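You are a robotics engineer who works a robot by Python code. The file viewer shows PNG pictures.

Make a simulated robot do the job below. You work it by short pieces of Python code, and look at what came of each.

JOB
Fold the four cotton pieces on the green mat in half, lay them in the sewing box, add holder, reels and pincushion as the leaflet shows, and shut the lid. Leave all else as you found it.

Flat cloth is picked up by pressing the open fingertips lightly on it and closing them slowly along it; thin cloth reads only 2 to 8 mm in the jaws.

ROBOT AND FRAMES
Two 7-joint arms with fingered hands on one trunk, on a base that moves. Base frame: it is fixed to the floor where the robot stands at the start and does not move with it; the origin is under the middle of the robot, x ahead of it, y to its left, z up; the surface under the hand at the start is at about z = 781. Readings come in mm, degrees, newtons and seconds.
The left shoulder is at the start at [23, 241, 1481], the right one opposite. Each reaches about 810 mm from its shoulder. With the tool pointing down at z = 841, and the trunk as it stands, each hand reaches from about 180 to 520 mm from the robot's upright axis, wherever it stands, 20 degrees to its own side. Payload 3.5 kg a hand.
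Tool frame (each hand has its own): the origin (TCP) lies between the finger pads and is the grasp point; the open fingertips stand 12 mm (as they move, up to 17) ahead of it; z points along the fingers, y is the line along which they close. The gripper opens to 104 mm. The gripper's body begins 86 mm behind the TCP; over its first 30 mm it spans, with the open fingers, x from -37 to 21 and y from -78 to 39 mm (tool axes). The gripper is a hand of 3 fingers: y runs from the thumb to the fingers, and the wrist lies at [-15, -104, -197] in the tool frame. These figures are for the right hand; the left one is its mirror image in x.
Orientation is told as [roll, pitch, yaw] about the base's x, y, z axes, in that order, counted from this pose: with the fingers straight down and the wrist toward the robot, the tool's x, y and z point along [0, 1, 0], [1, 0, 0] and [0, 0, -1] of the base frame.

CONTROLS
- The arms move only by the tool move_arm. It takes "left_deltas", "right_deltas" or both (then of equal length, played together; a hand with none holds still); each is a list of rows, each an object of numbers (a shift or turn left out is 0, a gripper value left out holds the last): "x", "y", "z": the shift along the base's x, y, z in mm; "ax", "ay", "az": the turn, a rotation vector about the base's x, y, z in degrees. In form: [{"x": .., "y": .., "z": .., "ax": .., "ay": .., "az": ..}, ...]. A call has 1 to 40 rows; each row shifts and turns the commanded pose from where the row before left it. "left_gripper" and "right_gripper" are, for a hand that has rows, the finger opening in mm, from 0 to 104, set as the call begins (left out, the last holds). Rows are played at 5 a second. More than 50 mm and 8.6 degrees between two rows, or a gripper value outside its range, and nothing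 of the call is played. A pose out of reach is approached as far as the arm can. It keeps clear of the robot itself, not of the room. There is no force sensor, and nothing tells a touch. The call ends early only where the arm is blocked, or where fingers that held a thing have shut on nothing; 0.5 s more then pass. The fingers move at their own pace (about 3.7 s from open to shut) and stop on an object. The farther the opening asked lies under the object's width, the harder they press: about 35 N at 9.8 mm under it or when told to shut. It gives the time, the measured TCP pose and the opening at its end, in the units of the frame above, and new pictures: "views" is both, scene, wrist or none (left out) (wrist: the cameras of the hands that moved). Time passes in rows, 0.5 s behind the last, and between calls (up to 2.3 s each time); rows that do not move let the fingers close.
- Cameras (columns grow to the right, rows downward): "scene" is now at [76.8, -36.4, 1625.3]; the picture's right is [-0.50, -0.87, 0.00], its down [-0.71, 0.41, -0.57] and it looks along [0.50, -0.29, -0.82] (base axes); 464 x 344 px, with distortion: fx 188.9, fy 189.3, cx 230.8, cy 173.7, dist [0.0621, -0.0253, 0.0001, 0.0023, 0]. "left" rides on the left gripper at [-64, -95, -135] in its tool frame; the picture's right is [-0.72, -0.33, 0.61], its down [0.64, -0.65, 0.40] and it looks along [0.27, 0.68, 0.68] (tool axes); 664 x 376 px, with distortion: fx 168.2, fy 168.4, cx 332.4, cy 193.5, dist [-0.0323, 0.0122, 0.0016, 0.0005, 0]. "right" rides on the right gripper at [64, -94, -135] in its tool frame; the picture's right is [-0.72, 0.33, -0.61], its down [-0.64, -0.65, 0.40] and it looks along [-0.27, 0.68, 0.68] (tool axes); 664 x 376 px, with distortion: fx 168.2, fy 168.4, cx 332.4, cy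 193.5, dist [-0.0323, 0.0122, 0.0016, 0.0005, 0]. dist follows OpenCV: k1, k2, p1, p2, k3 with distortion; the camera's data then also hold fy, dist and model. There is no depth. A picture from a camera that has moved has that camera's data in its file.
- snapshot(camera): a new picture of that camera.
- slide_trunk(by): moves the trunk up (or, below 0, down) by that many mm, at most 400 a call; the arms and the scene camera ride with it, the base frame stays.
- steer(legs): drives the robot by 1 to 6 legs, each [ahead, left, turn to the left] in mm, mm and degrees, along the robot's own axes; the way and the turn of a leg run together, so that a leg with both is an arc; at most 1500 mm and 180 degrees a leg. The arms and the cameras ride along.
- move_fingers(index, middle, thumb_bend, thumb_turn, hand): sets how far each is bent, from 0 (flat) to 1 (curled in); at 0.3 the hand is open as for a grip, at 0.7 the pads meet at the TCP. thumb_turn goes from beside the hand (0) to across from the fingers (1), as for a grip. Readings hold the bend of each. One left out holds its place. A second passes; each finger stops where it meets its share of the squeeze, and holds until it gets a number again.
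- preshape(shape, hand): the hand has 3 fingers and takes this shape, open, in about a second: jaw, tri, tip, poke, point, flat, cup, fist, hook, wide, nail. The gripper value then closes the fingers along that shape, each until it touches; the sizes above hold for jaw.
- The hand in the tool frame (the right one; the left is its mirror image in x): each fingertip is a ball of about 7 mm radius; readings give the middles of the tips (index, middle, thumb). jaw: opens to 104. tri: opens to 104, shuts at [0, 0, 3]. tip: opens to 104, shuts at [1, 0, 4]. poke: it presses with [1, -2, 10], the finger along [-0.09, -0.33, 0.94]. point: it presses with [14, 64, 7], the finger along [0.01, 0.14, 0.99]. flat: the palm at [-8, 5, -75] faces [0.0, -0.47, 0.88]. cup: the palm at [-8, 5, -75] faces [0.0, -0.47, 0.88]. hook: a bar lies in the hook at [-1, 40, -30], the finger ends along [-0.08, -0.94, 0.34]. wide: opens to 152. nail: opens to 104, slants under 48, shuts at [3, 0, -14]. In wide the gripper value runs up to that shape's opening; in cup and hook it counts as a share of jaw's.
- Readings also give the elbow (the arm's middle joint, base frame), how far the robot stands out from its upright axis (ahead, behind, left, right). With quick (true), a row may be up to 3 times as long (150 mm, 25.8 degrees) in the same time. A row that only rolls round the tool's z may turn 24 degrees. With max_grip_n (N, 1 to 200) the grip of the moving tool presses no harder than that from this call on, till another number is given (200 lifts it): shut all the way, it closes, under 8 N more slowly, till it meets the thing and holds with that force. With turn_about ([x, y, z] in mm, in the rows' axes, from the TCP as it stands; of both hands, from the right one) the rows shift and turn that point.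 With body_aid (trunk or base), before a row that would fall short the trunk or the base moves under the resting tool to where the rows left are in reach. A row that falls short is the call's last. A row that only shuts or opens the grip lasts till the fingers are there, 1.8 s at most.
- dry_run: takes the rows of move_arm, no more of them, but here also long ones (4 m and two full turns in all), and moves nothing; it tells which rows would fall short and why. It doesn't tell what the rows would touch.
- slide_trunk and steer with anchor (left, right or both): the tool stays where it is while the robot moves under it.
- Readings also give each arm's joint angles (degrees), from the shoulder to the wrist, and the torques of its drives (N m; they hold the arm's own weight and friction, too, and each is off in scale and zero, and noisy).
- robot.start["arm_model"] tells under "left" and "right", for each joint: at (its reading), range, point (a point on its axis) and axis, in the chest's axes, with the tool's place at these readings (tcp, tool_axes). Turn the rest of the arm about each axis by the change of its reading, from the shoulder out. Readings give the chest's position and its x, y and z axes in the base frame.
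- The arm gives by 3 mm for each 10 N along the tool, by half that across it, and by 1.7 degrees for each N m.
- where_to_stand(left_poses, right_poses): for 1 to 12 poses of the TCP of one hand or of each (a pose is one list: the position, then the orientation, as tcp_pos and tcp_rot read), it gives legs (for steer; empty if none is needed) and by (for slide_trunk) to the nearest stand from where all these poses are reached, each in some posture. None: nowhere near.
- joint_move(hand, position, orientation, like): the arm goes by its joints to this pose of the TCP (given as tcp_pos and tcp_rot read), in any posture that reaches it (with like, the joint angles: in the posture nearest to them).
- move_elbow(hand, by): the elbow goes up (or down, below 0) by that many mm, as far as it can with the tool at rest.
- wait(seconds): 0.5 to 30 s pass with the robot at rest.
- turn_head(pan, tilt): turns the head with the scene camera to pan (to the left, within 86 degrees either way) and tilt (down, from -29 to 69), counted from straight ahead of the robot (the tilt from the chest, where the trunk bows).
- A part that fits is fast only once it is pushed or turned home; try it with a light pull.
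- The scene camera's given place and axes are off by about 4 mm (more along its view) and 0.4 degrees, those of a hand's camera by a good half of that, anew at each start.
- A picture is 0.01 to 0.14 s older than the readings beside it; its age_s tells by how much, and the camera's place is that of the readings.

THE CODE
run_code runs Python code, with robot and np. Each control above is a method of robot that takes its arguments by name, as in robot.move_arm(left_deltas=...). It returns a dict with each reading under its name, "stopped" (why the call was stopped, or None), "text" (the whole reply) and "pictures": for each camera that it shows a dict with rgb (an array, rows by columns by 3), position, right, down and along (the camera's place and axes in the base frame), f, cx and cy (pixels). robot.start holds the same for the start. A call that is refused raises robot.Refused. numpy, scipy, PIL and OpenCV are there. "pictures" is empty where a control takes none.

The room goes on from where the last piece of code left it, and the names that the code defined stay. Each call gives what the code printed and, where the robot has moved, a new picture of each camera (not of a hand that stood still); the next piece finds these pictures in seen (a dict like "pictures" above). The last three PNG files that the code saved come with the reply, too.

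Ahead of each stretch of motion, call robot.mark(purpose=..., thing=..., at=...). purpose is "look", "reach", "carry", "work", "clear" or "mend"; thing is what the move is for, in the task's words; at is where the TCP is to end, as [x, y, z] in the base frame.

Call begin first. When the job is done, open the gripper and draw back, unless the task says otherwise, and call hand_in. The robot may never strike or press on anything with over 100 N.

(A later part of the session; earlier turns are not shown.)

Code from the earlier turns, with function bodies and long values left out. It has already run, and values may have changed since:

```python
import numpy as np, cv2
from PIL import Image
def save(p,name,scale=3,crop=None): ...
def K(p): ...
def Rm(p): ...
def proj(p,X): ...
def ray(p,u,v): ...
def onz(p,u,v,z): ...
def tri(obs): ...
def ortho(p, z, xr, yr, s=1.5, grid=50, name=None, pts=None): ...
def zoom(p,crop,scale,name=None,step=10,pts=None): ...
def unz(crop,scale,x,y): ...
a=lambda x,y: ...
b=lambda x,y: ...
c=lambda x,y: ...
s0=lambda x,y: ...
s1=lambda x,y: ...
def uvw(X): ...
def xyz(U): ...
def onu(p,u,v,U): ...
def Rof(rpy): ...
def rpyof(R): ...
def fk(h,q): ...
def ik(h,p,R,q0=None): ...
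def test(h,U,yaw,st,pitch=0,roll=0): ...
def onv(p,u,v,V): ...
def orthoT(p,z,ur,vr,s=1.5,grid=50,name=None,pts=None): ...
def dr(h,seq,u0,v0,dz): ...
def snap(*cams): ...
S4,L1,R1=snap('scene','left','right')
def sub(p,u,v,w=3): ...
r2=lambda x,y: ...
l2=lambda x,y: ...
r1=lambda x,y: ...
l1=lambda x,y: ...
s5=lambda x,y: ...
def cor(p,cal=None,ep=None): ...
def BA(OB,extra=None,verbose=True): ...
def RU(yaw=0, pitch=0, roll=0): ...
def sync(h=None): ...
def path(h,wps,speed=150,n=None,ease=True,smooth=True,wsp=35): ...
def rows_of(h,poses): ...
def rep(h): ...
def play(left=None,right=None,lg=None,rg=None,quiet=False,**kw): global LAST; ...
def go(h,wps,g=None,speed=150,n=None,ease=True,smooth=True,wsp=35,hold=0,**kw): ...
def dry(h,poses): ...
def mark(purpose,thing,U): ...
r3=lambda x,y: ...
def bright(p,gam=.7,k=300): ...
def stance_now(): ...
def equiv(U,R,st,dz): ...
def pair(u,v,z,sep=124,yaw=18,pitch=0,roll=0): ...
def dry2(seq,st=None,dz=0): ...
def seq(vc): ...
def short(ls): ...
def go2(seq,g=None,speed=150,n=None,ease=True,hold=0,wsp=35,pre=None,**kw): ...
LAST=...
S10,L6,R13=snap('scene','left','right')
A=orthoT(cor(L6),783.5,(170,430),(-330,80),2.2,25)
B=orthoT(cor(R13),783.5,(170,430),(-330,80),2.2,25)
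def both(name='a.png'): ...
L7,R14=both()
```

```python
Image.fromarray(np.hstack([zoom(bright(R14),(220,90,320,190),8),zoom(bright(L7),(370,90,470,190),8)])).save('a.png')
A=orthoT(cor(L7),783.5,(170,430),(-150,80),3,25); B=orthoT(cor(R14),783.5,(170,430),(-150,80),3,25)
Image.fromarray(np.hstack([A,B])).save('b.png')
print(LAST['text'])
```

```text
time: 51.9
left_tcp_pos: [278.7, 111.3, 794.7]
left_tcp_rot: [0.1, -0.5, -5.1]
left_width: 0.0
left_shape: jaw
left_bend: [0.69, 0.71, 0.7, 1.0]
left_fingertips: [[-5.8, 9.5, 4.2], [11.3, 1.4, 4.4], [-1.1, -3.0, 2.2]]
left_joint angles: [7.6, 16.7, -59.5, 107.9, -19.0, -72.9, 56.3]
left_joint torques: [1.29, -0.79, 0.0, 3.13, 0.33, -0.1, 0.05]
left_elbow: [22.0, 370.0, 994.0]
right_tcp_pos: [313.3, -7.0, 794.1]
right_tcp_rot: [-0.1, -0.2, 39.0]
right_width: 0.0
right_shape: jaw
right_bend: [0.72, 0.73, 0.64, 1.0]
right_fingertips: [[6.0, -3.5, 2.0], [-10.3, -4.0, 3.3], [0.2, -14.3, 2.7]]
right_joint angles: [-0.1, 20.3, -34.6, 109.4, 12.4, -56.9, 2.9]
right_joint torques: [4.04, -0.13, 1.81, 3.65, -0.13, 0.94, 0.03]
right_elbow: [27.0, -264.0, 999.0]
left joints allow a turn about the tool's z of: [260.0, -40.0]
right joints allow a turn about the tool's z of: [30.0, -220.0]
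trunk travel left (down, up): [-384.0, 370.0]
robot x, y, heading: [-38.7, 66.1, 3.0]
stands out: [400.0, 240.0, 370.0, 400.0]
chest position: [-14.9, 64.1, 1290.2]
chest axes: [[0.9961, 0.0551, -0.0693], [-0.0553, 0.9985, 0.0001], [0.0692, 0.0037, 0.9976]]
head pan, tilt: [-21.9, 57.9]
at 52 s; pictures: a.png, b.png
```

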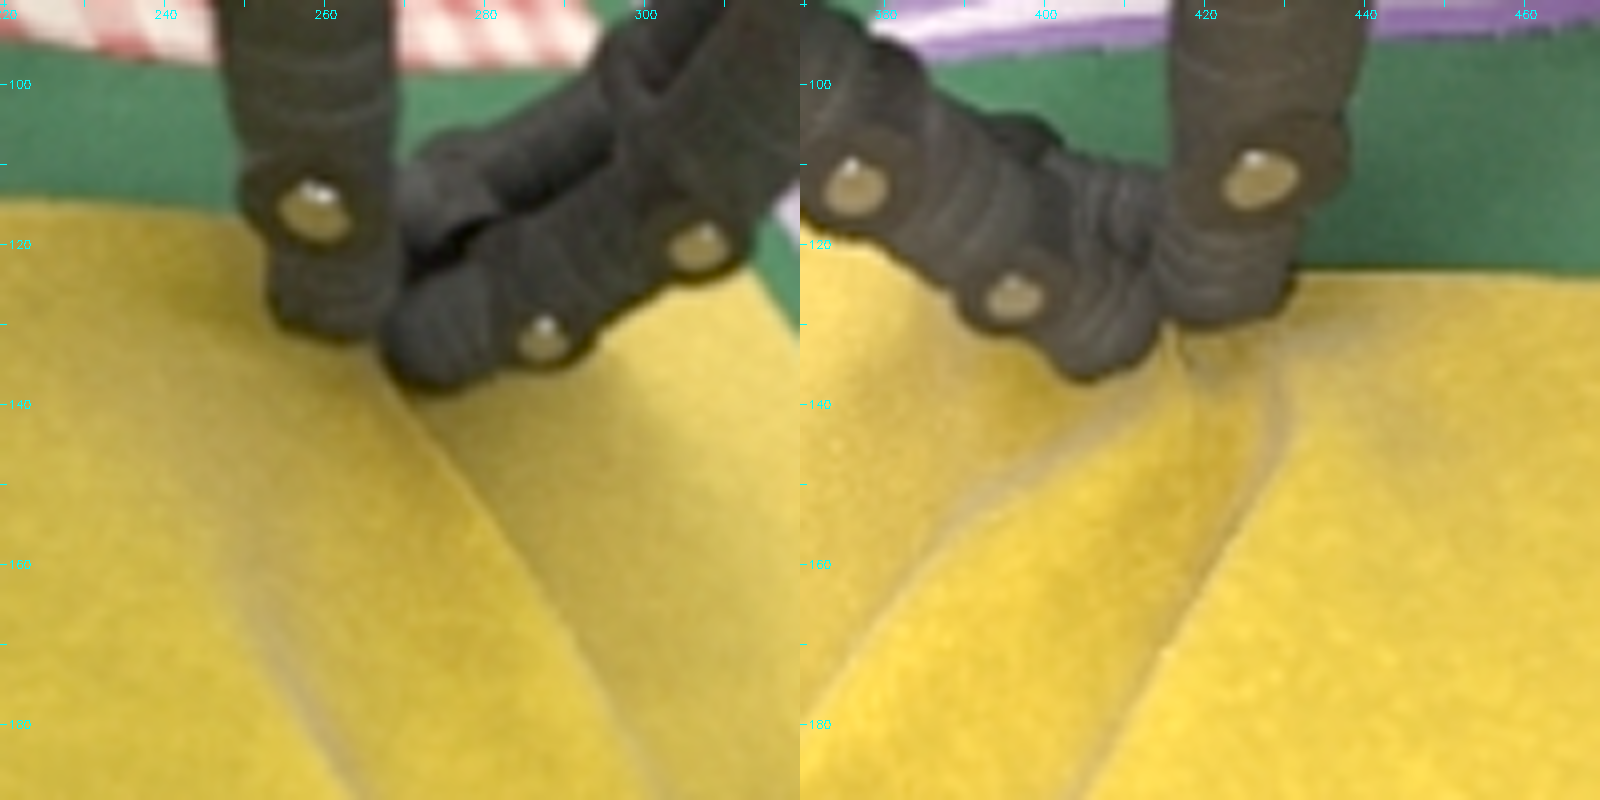

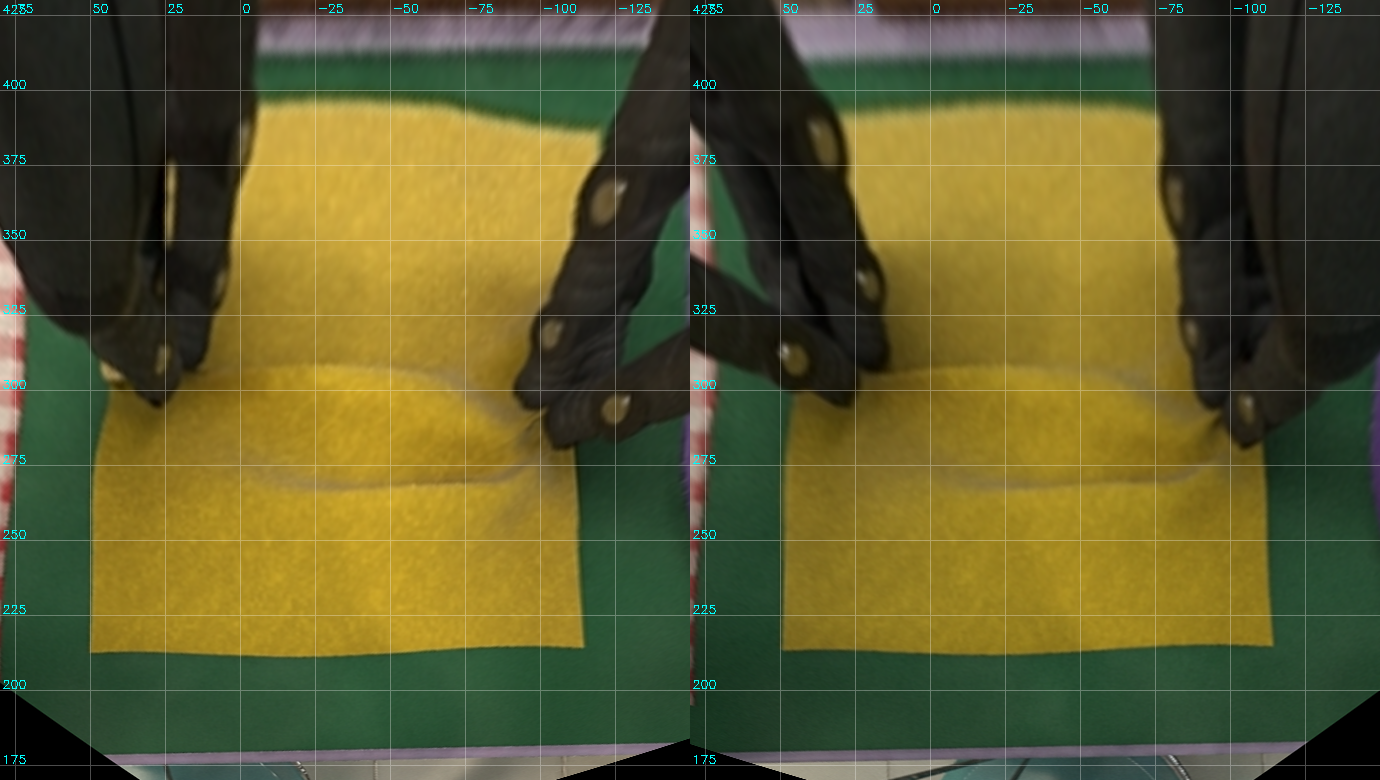

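```python
mark('work','yellow cotton piece',[299,-97.5,810])
go2([pair(298.7,-35.5,810,yaw=22,pitch=0.5)],n=4)
L8,R15=both()
```

```text
t=53.2 left: U=[298.6  26.8 809.4] err=[-0.1  0.3 -0.6] rot_err=[-0.1  0.2  0.1] w=0.0 elbowU=[129. 349. 995.] tips=[[-4.8, 8.3, 4.4], [11.3, 1.4, 4.4], [-1.1, -3.0, 2.2]] tq=[3.41, -1.4, 1.39, 5.42, -0.46, 0.29, 0.0] q=[7.7, 16.8, -59.0, 111.0, -18.2, -75.8, 54.9] stop=None
t=53.2 right: U=[298.4 -97.4 808.8] err=[-0.3  0.1 -1.2] rot_err=[0.  0.2 0.1] w=0.0 elbowU=[ -50. -263. 1000.] tips=[[6.4, -1.1, 2.7], [-11.7, -2.9, 3.3], [0.9, -13.2, 2.1]] tq=[4.44, 0.51, 1.99, 4.84, 0.06, 0.63, 0.02] q=[0.0, 20.7, -34.2, 112.4, 12.6, -59.5, 3.4] stop=None
at 53 s; pictures: scene, right, left, a.png
```

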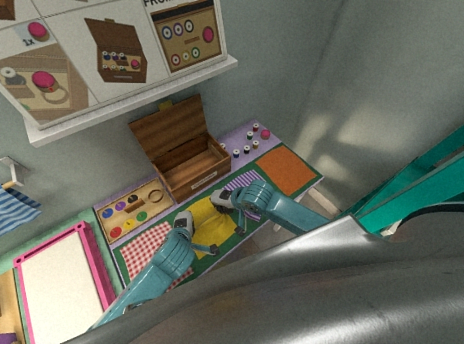

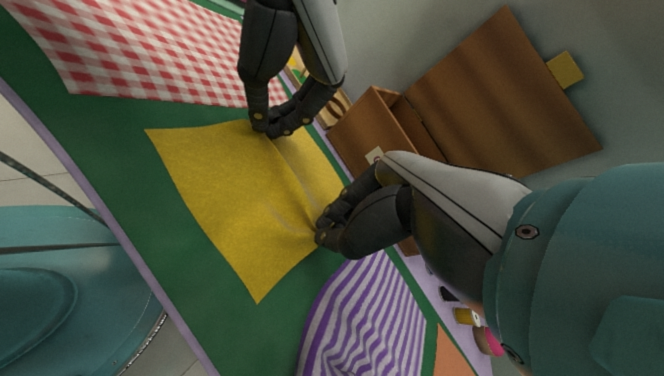

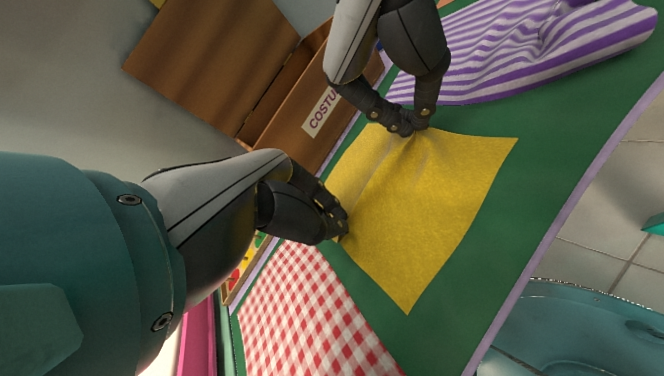

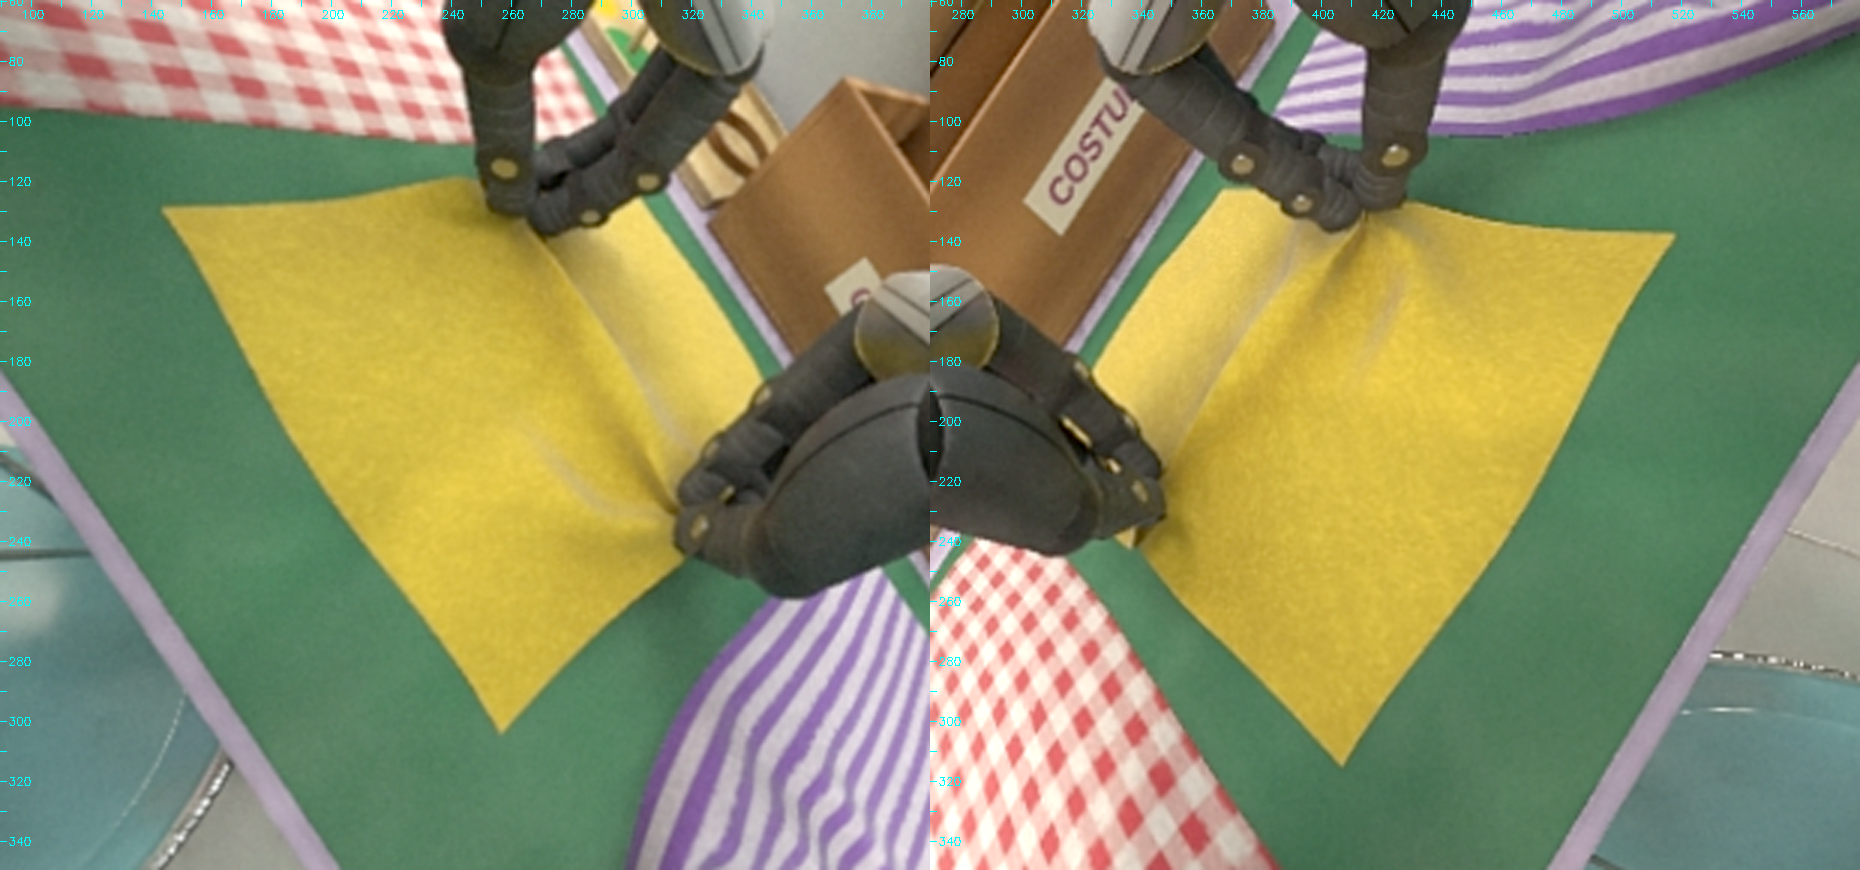

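```python
mark('work','yellow cotton piece',[285,-97.5,885])
sq=[pair(292,-35.5,882,yaw=22,pitch=0.5)]
print(go2(sq,dry=True))
go2(sq,speed=70)
L9,R16=both()
S11=snap('scene'); zoom(S11,(150,160,290,280),8,'b.png')
```

```text
(4, ['every row is in reach'])
t=54.9 left: U=[292.2  26.6 881.5] err=[ 0.2  0.1 -0.5] rot_err=[-0.1  0.2  0.1] w=0.0 elbowU=[137. 340. 995.] tips=[[-4.8, 8.3, 4.4], [11.3, 1.4, 4.4], [-1.1, -3.0, 2.2]] tq=[3.35, -2.5, 1.0, 4.66, -0.48, 0.36, 0.08] q=[9.6, 15.5, -58.3, 124.0, -16.2, -90.1, 49.7] stop=None
t=54.9 right: U=[292.4 -97.4 880.9] err=[ 0.4  0.1 -1.1] rot_err=[0.1 0.1 0.1] w=0.0 elbowU=[ -41. -271. 1002.] tips=[[6.4, -1.1, 2.7], [-11.7, -2.9, 3.3], [0.9, -13.2, 2.1]] tq=[3.66, 0.23, 2.03, 4.96, 0.0, 0.57, 0.05] q=[2.0, 21.7, -32.7, 126.1, 14.2, -74.1, 6.0] stop=None
at 55 s; pictures: scene, right, left, a.png, b.png
```

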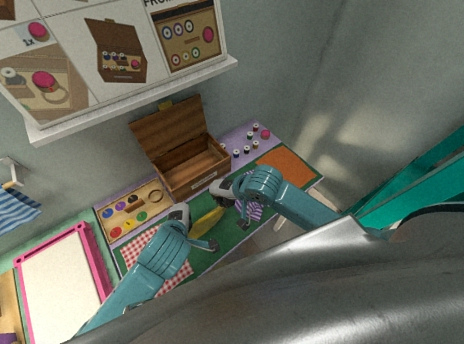

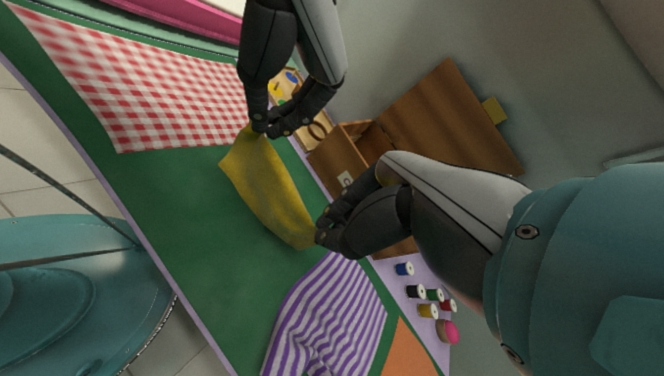

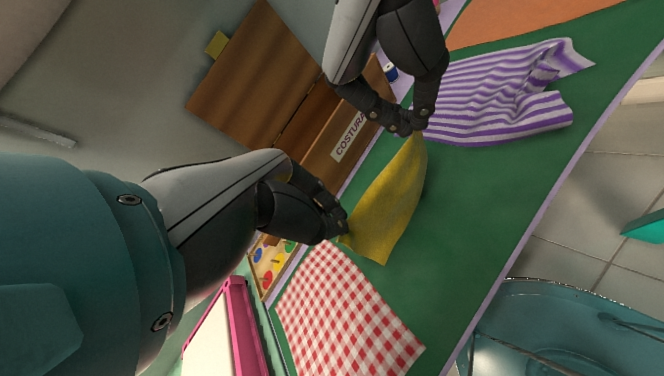

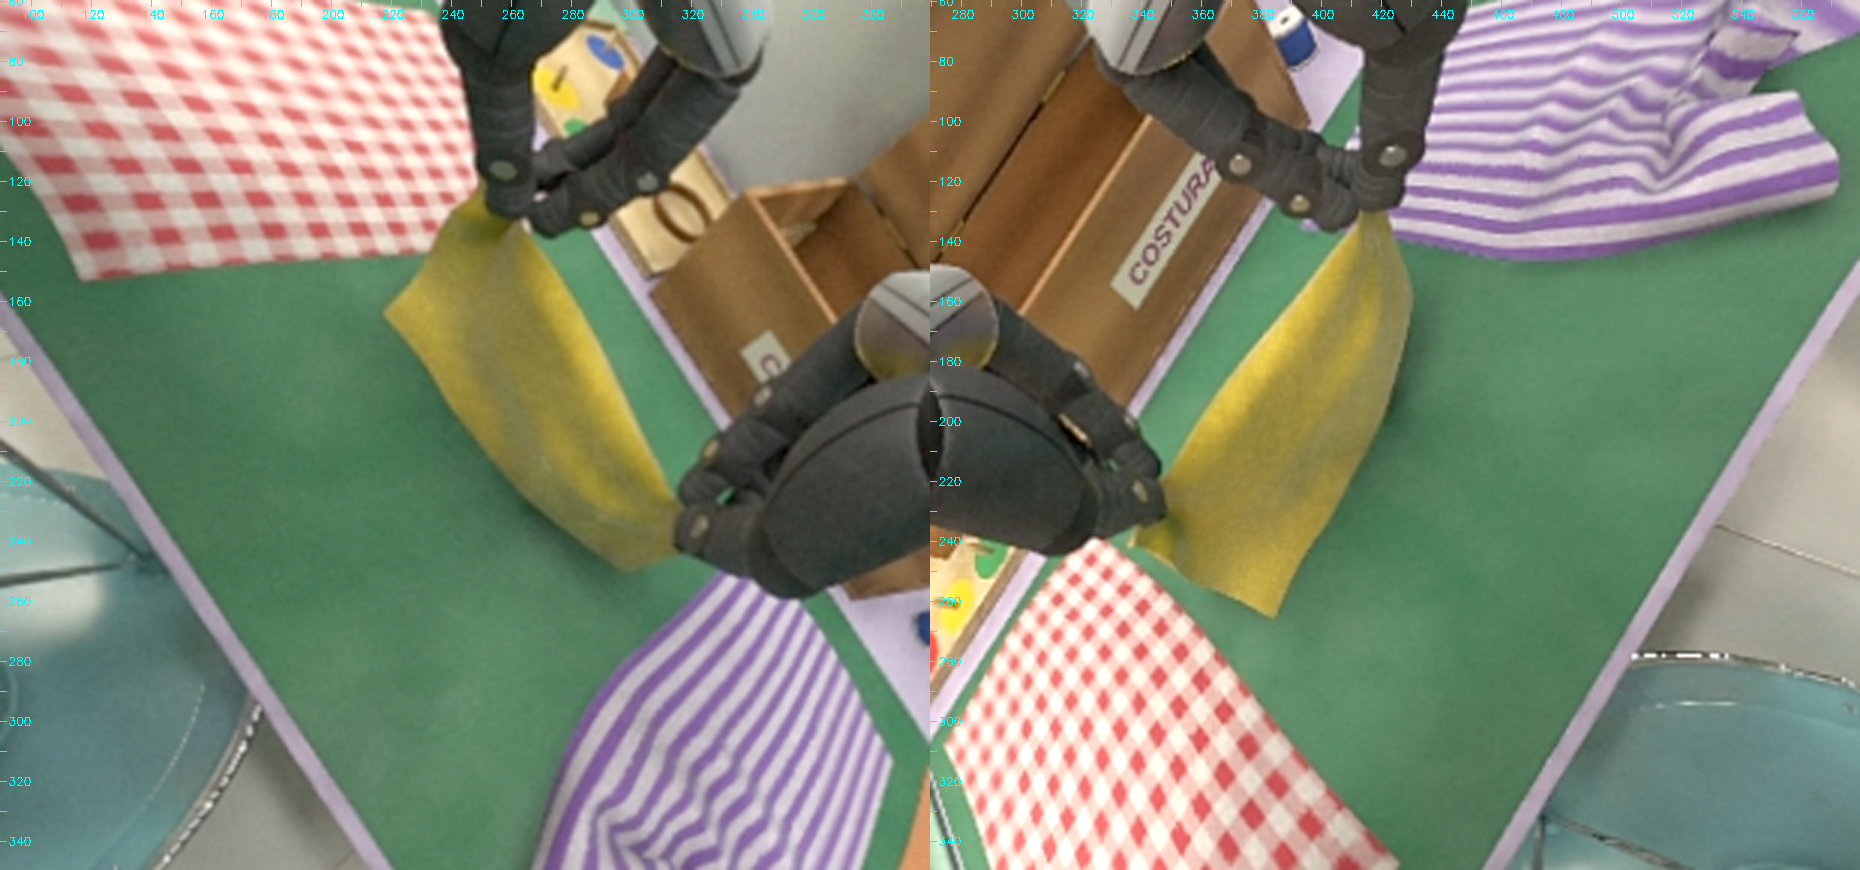

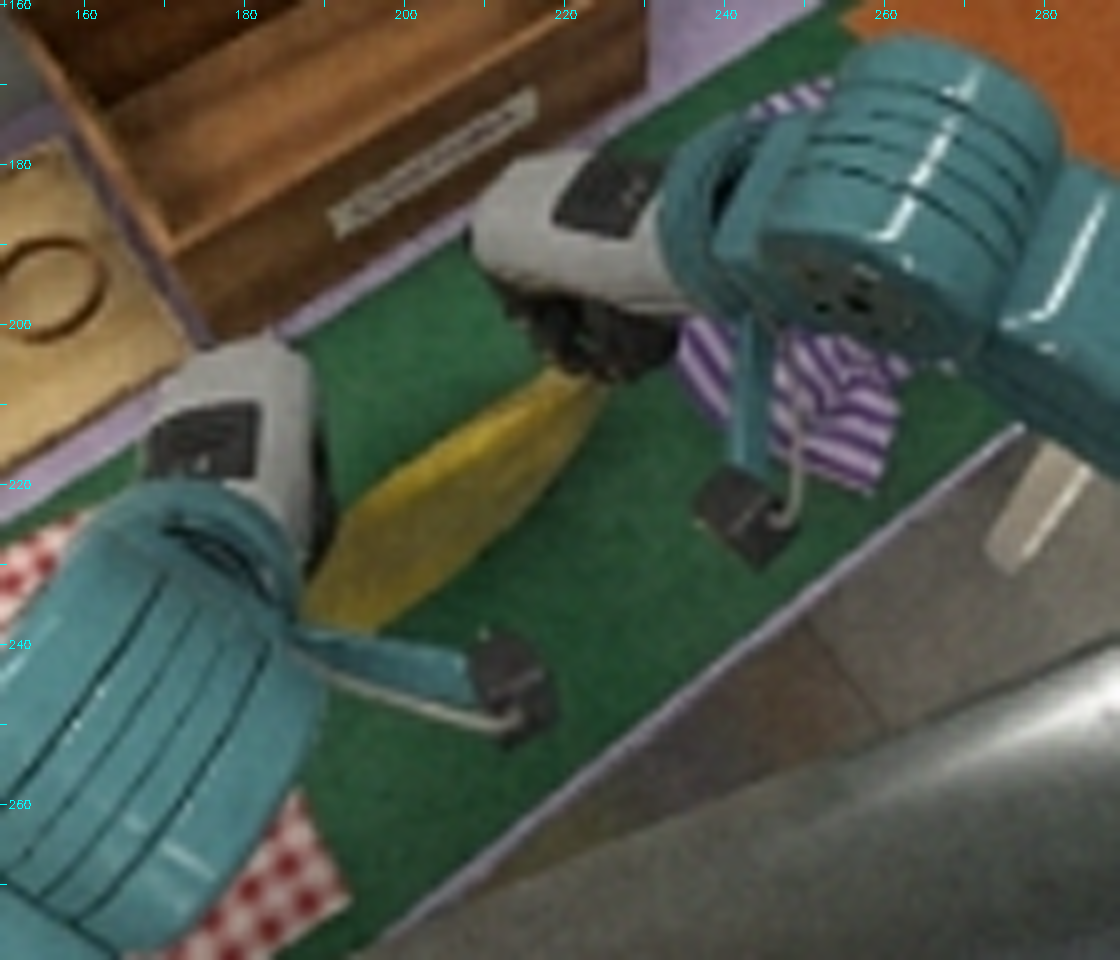

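```python
mark('work','yellow cotton piece',[362,-97.5,803])
V=-35.5
sq=[pair(278,V,896,yaw=22),pair(300,V,874,yaw=22),pair(335,V,840,yaw=22),pair(362,V,803,yaw=22)]
print(go2(sq,dry=True,speed=80))
go2(sq,speed=80)
L10,R17=both()
A=orthoT(cor(L10),785,(220,430),(-150,80),3,25); B=orthoT(cor(R17),785,(220,430),(-150,80),3,25)
Image.fromarray(np.hstack([A,B])).save('b.png')
```

```text
(12, ['every row is in reach'])
t=58.0 left: U=[364.   26.6 800.6] err=[ 2.   0.1 -2.4] rot_err=[0.2 0.1 0.1] w=0.0 elbowU=[ 164.  337. 1000.] tips=[[-5.0, 10.5, 3.9], [10.9, -0.1, 4.0], [-1.5, -1.9, 1.3]] tq=[5.18, -1.15, 1.96, 5.32, -0.46, 0.4, 0.04] q=[14.6, 15.9, -54.0, 102.1, -9.8, -70.5, 50.5] stop=None
t=58.0 right: U=[361.8 -97.2 801.7] err=[-0.2  0.3 -1.3] rot_err=[-0.   0.3  0.2] w=0.0 elbowU=[  10. -250.  999.] tips=[[6.4, -1.1, 2.7], [-11.7, -2.9, 3.3], [0.9, -13.2, 2.1]] tq=[6.75, -1.11, 2.1, 4.67, -0.03, 0.64, 0.04] q=[11.0, 15.5, -34.8, 99.1, 16.7, -59.1, 0.3] stop=None
at 58 s; pictures: scene, right, left, a.png, b.png
```

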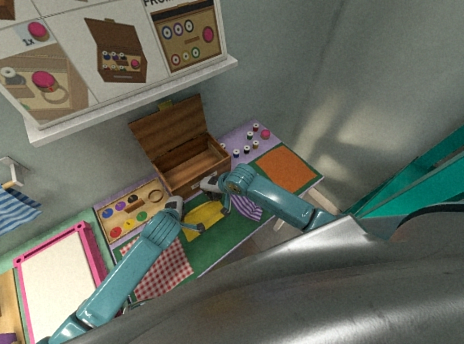

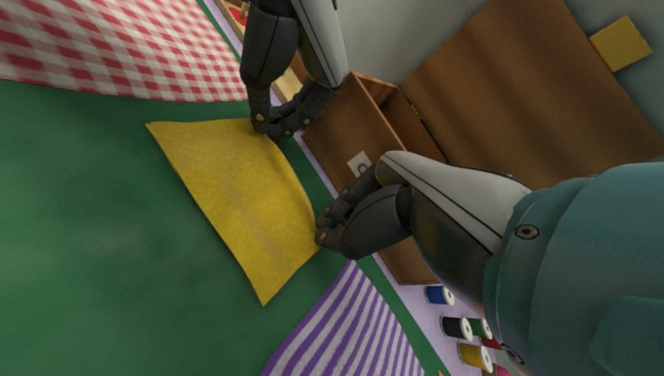

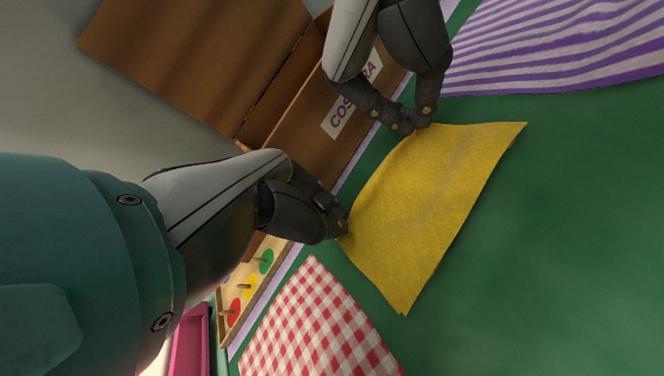

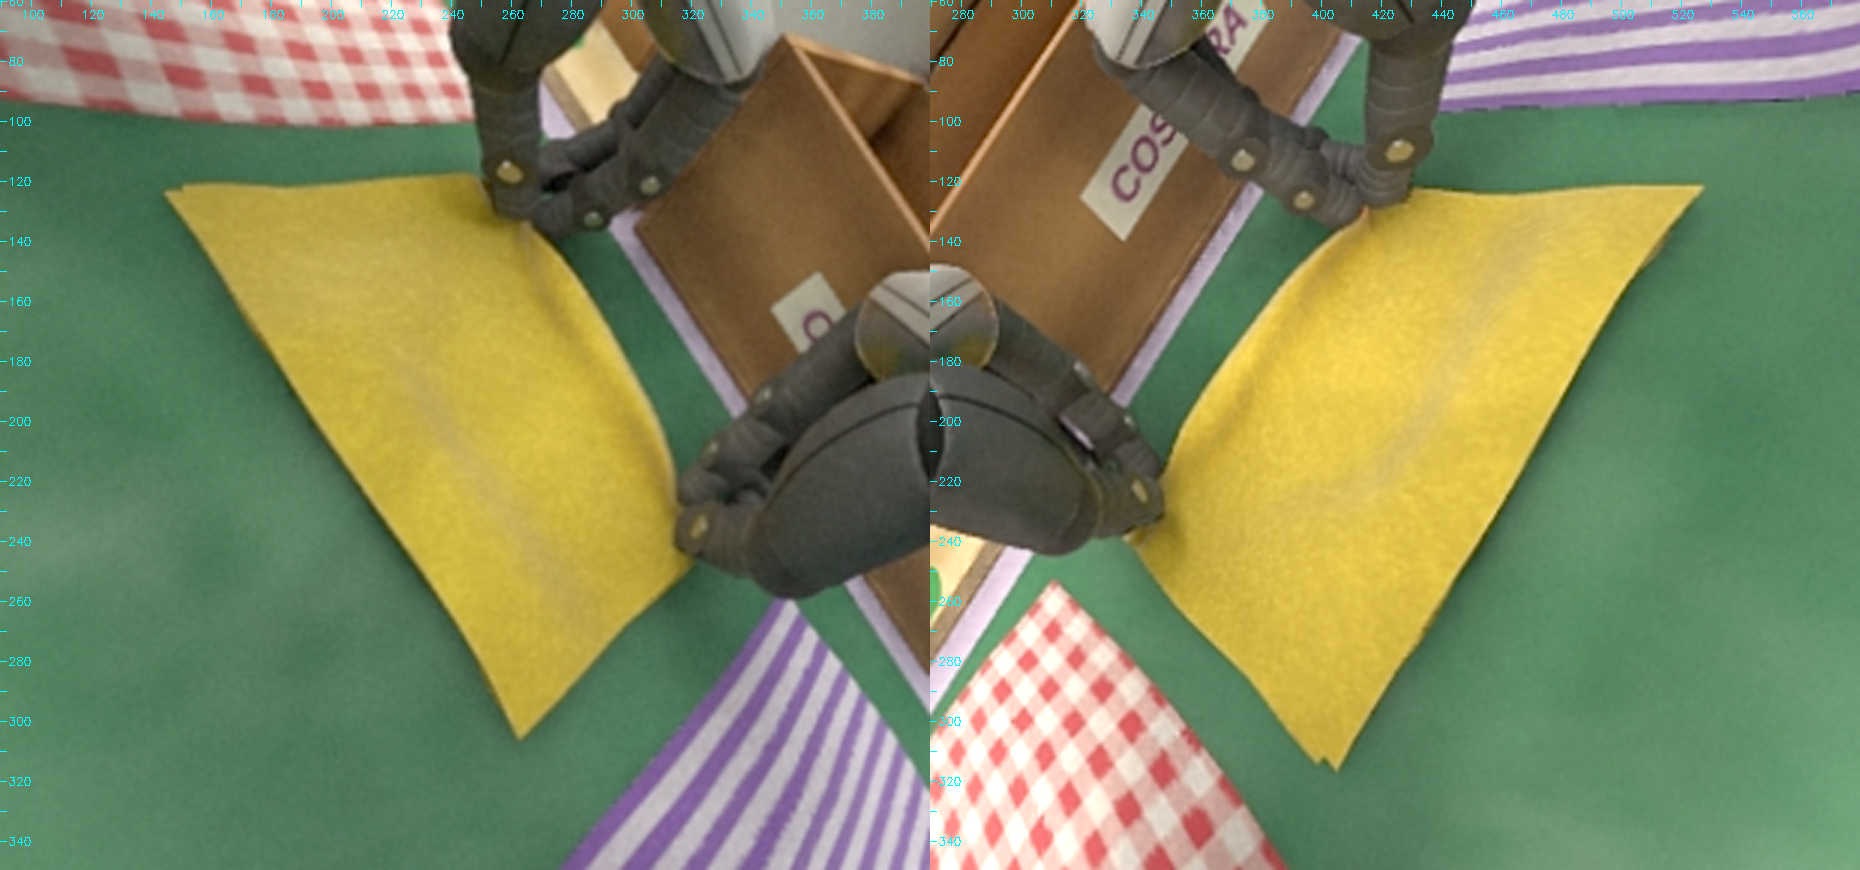

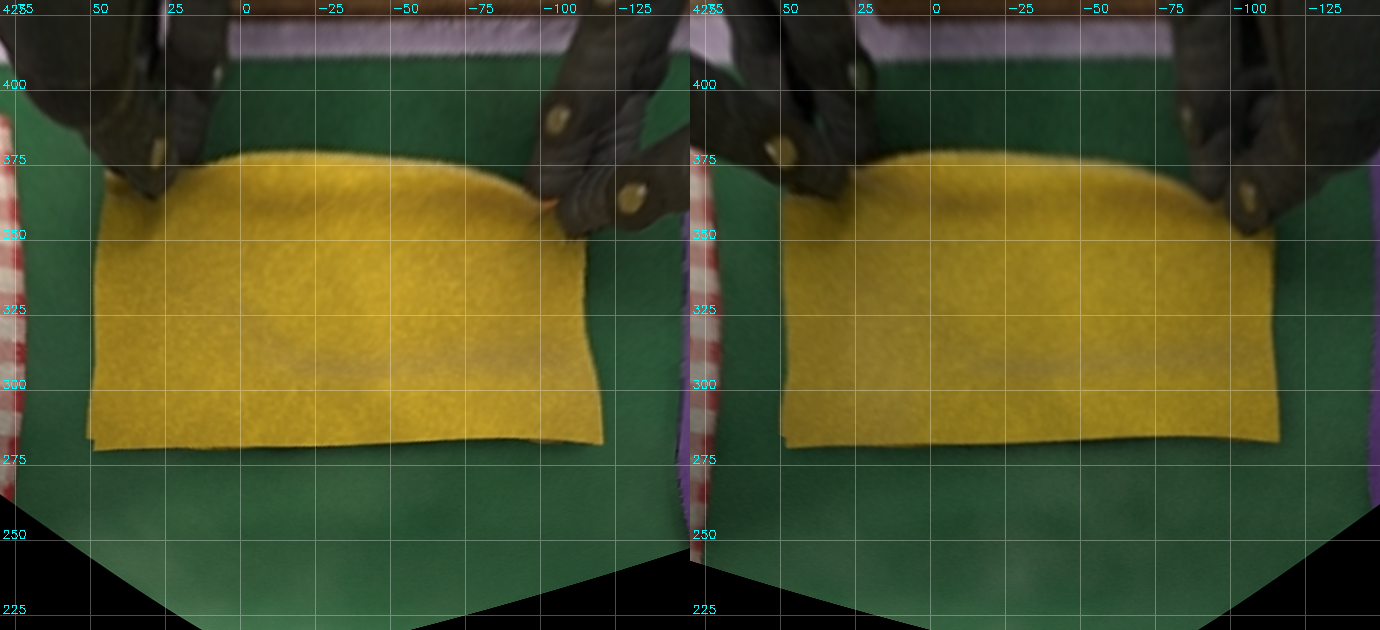

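```python
S12=snap('scene')
def wire(p,crop,scale,lines,name=None,col=(255,0,0)):
    im=zoom(bright(p),crop,scale); x0,y0=crop[:2]
    for ln in lines:
        pts=np.vstack([np.linspace(ln[i],ln[i+1],12) for i in range(len(ln)-1)])
        uv=proj(cor(p),np.array([xyz(q) for q in pts])); ok=uv[:,0]>-5000
        q=((uv[ok]-[x0,y0]+.5)*scale).astype(np.int32)
        if len(q)>1: cv2.polylines(im,[q],False,col,1,cv2.LINE_AA)
    if name: Image.fromarray(im).save(name)
    return im
BOX=dict(u=501.5,v=-105,a=1.0)
def bx(du,dv,z):
    a_=np.radians(BOX['a']); return np.array([BOX['u']+du*np.cos(a_)-dv*np.sin(a_),BOX['v']+du*np.sin(a_)+dv*np.cos(a_),z])
def rect(hu,hv,z): return [bx(-hu,hv,z),bx(hu,hv,z),bx(hu,-hv,z),bx(-hu,-hv,z),bx(-hu,hv,z)]
lines=[rect(76,122,887),rect(70,116,788),[bx(-70,-109,835),bx(70,-109,835)],[bx(-70,109,835),bx(70,109,835)]]
wire(S12,(120,90,250,210),9,lines,'a.png')
wire(R1,(220,20,420,220),6,lines,'b.png')
wire(L1,(290,0,510,190),6,lines,'c.png')
```

```text
at 58 s; pictures: a.png, b.png, c.png
```

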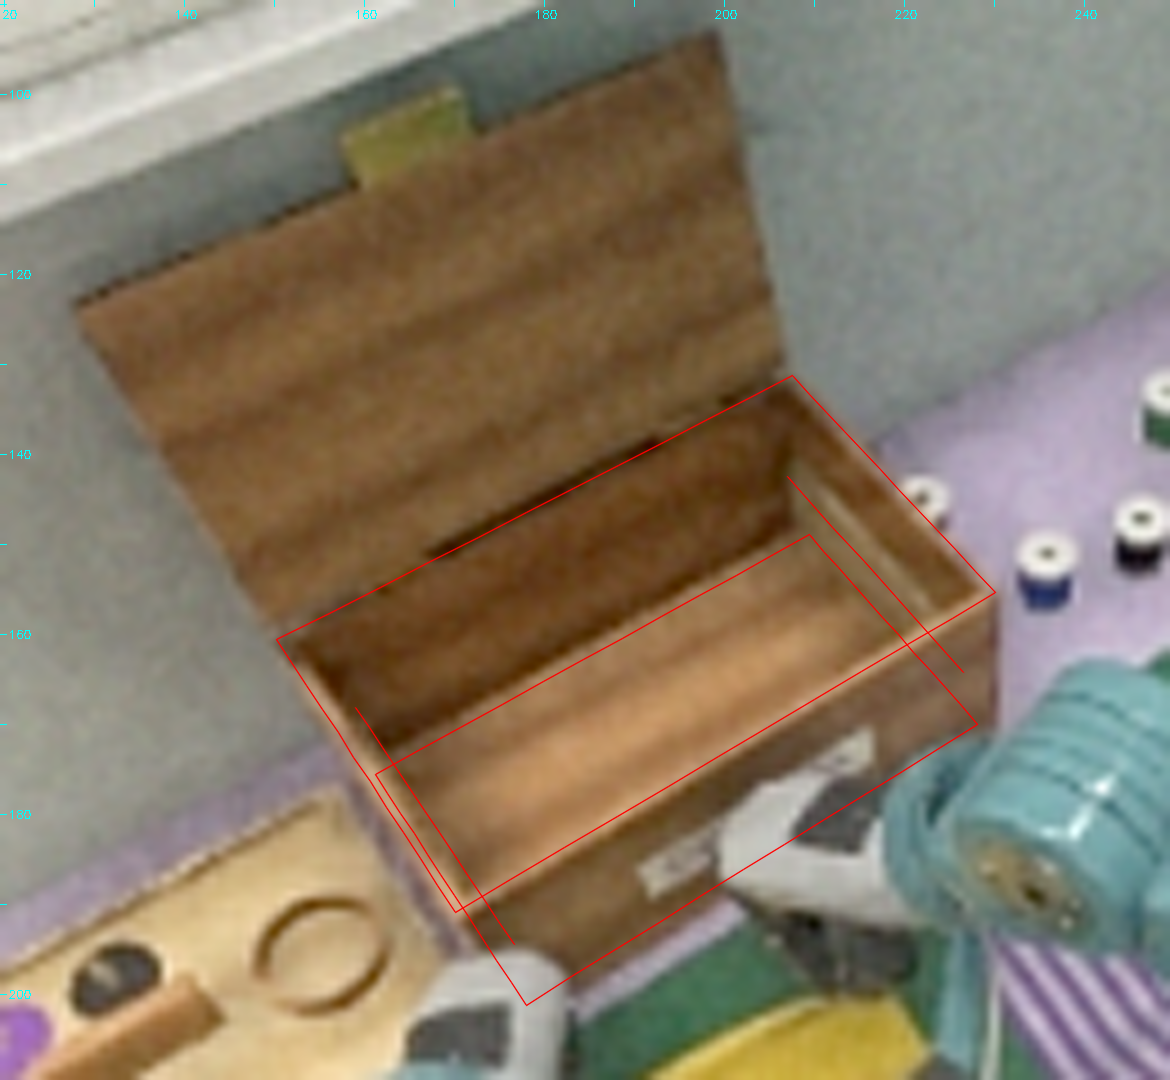

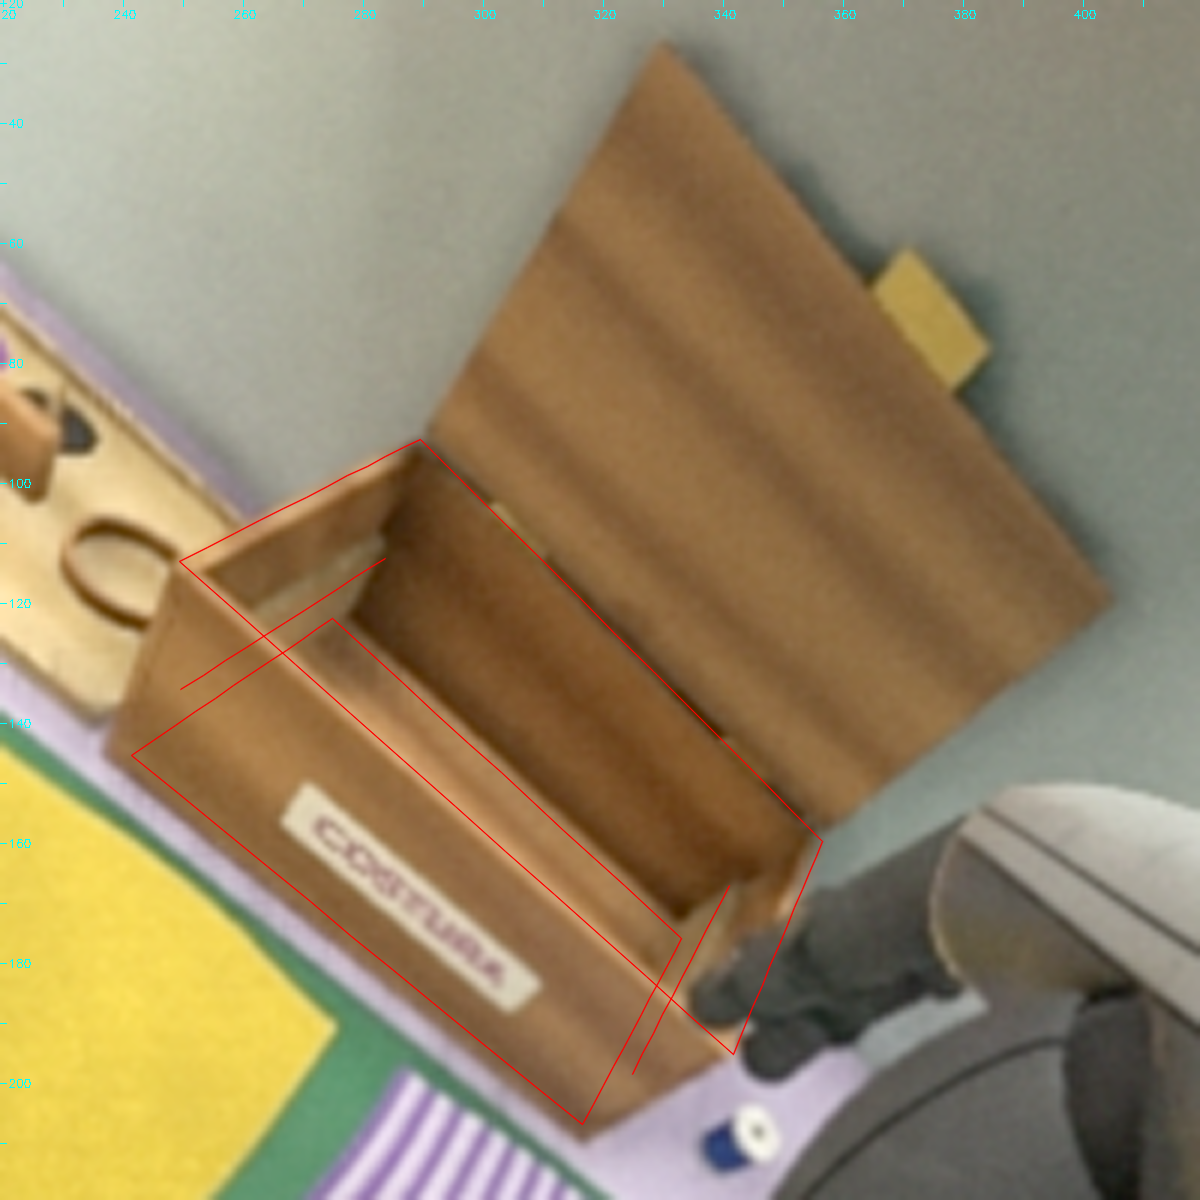

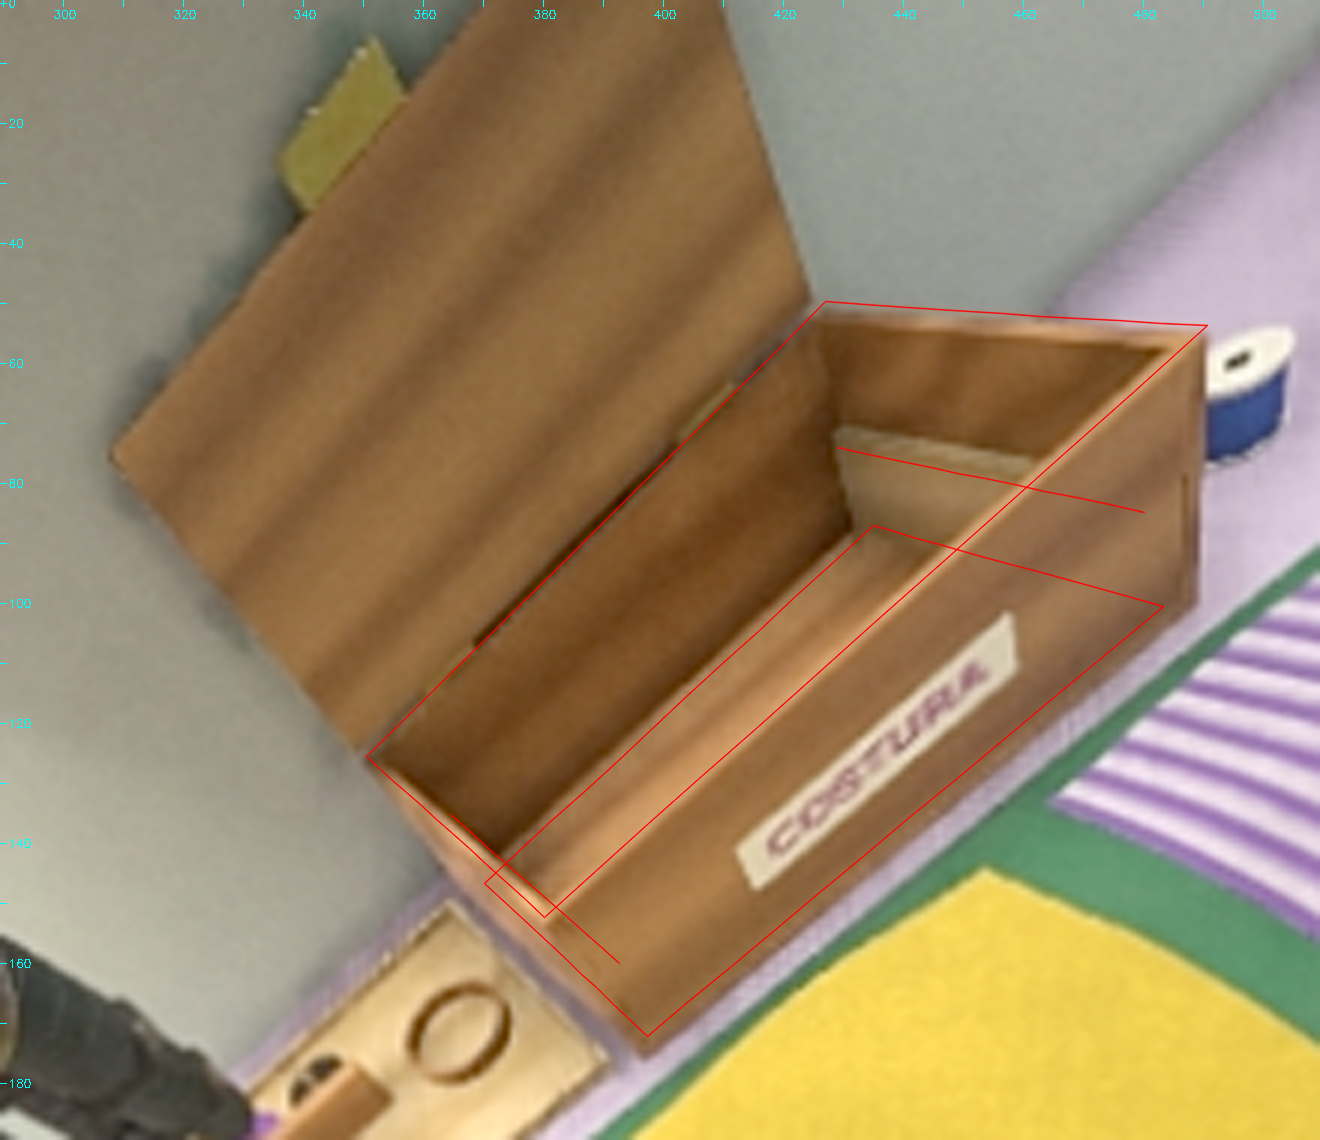

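```python
def planeview(p,O,ex,ey,xr,yr,s=4,grid=20):
    W=int((xr[1]-xr[0])*s);H=int((yr[1]-yr[0])*s)
    xs=xr[0]+(np.arange(W)+.5)/s; ys=yr[0]+(np.arange(H)+.5)/s
    Yg,Xg=np.meshgrid(ys,xs,indexing='ij')
    P=O+Xg.ravel()[:,None]*ex+Yg.ravel()[:,None]*ey
    uv=proj(cor(p),P).astype(np.float32)
    im=np.ascontiguousarray(cv2.remap(np.ascontiguousarray(bright(p)['rgb']),uv[:,0].reshape(H,W),uv[:,1].reshape(H,W),cv2.INTER_CUBIC))
    ov=im.copy()
    for x in range(int(np.ceil(xr[0]/grid))*grid,int(xr[1])+1,grid):
        c_=int((x-xr[0])*s); cv2.line(ov,(c_,0),(c_,H),(255,255,255),1); cv2.putText(im,str(x),(c_+2,12),0,.4,(0,255,255),1);cv2.putText(ov,str(x),(c_+2,12),0,.4,(0,255,255),1)
    for y in range(int(np.ceil(yr[0]/grid))*grid,int(yr[1])+1,grid):
        c_=int((y-yr[0])*s); cv2.line(ov,(0,c_),(W,c_),(255,255,255),1); cv2.putText(im,str(y),(2,c_-2),0,.4,(0,255,255),1);cv2.putText(ov,str(y),(2,c_-2),0,.4,(0,255,255),1)
    return cv2.addWeighted(ov,.35,im,.65,0)
Pl=np.array(LAST['left_tcp_pos']);Rl=Rof(LAST['left_tcp_rot']);Pr=np.array(LAST['right_tcp_pos']);Rr=Rof(LAST['right_tcp_rot'])
A=planeview(R17,Pl,Rl[:,1],Rl[:,2],(-120,80),(-160,20)); B=planeview(L10,Pr,Rr[:,1],Rr[:,2],(-120,80),(-160,20))
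Image.fromarray(np.hstack([A,B])).save('a.png')
zoom(bright(S12),(130,160,290,280),8,'b.png')
```

```text
at 58 s; pictures: a.png, b.png
```

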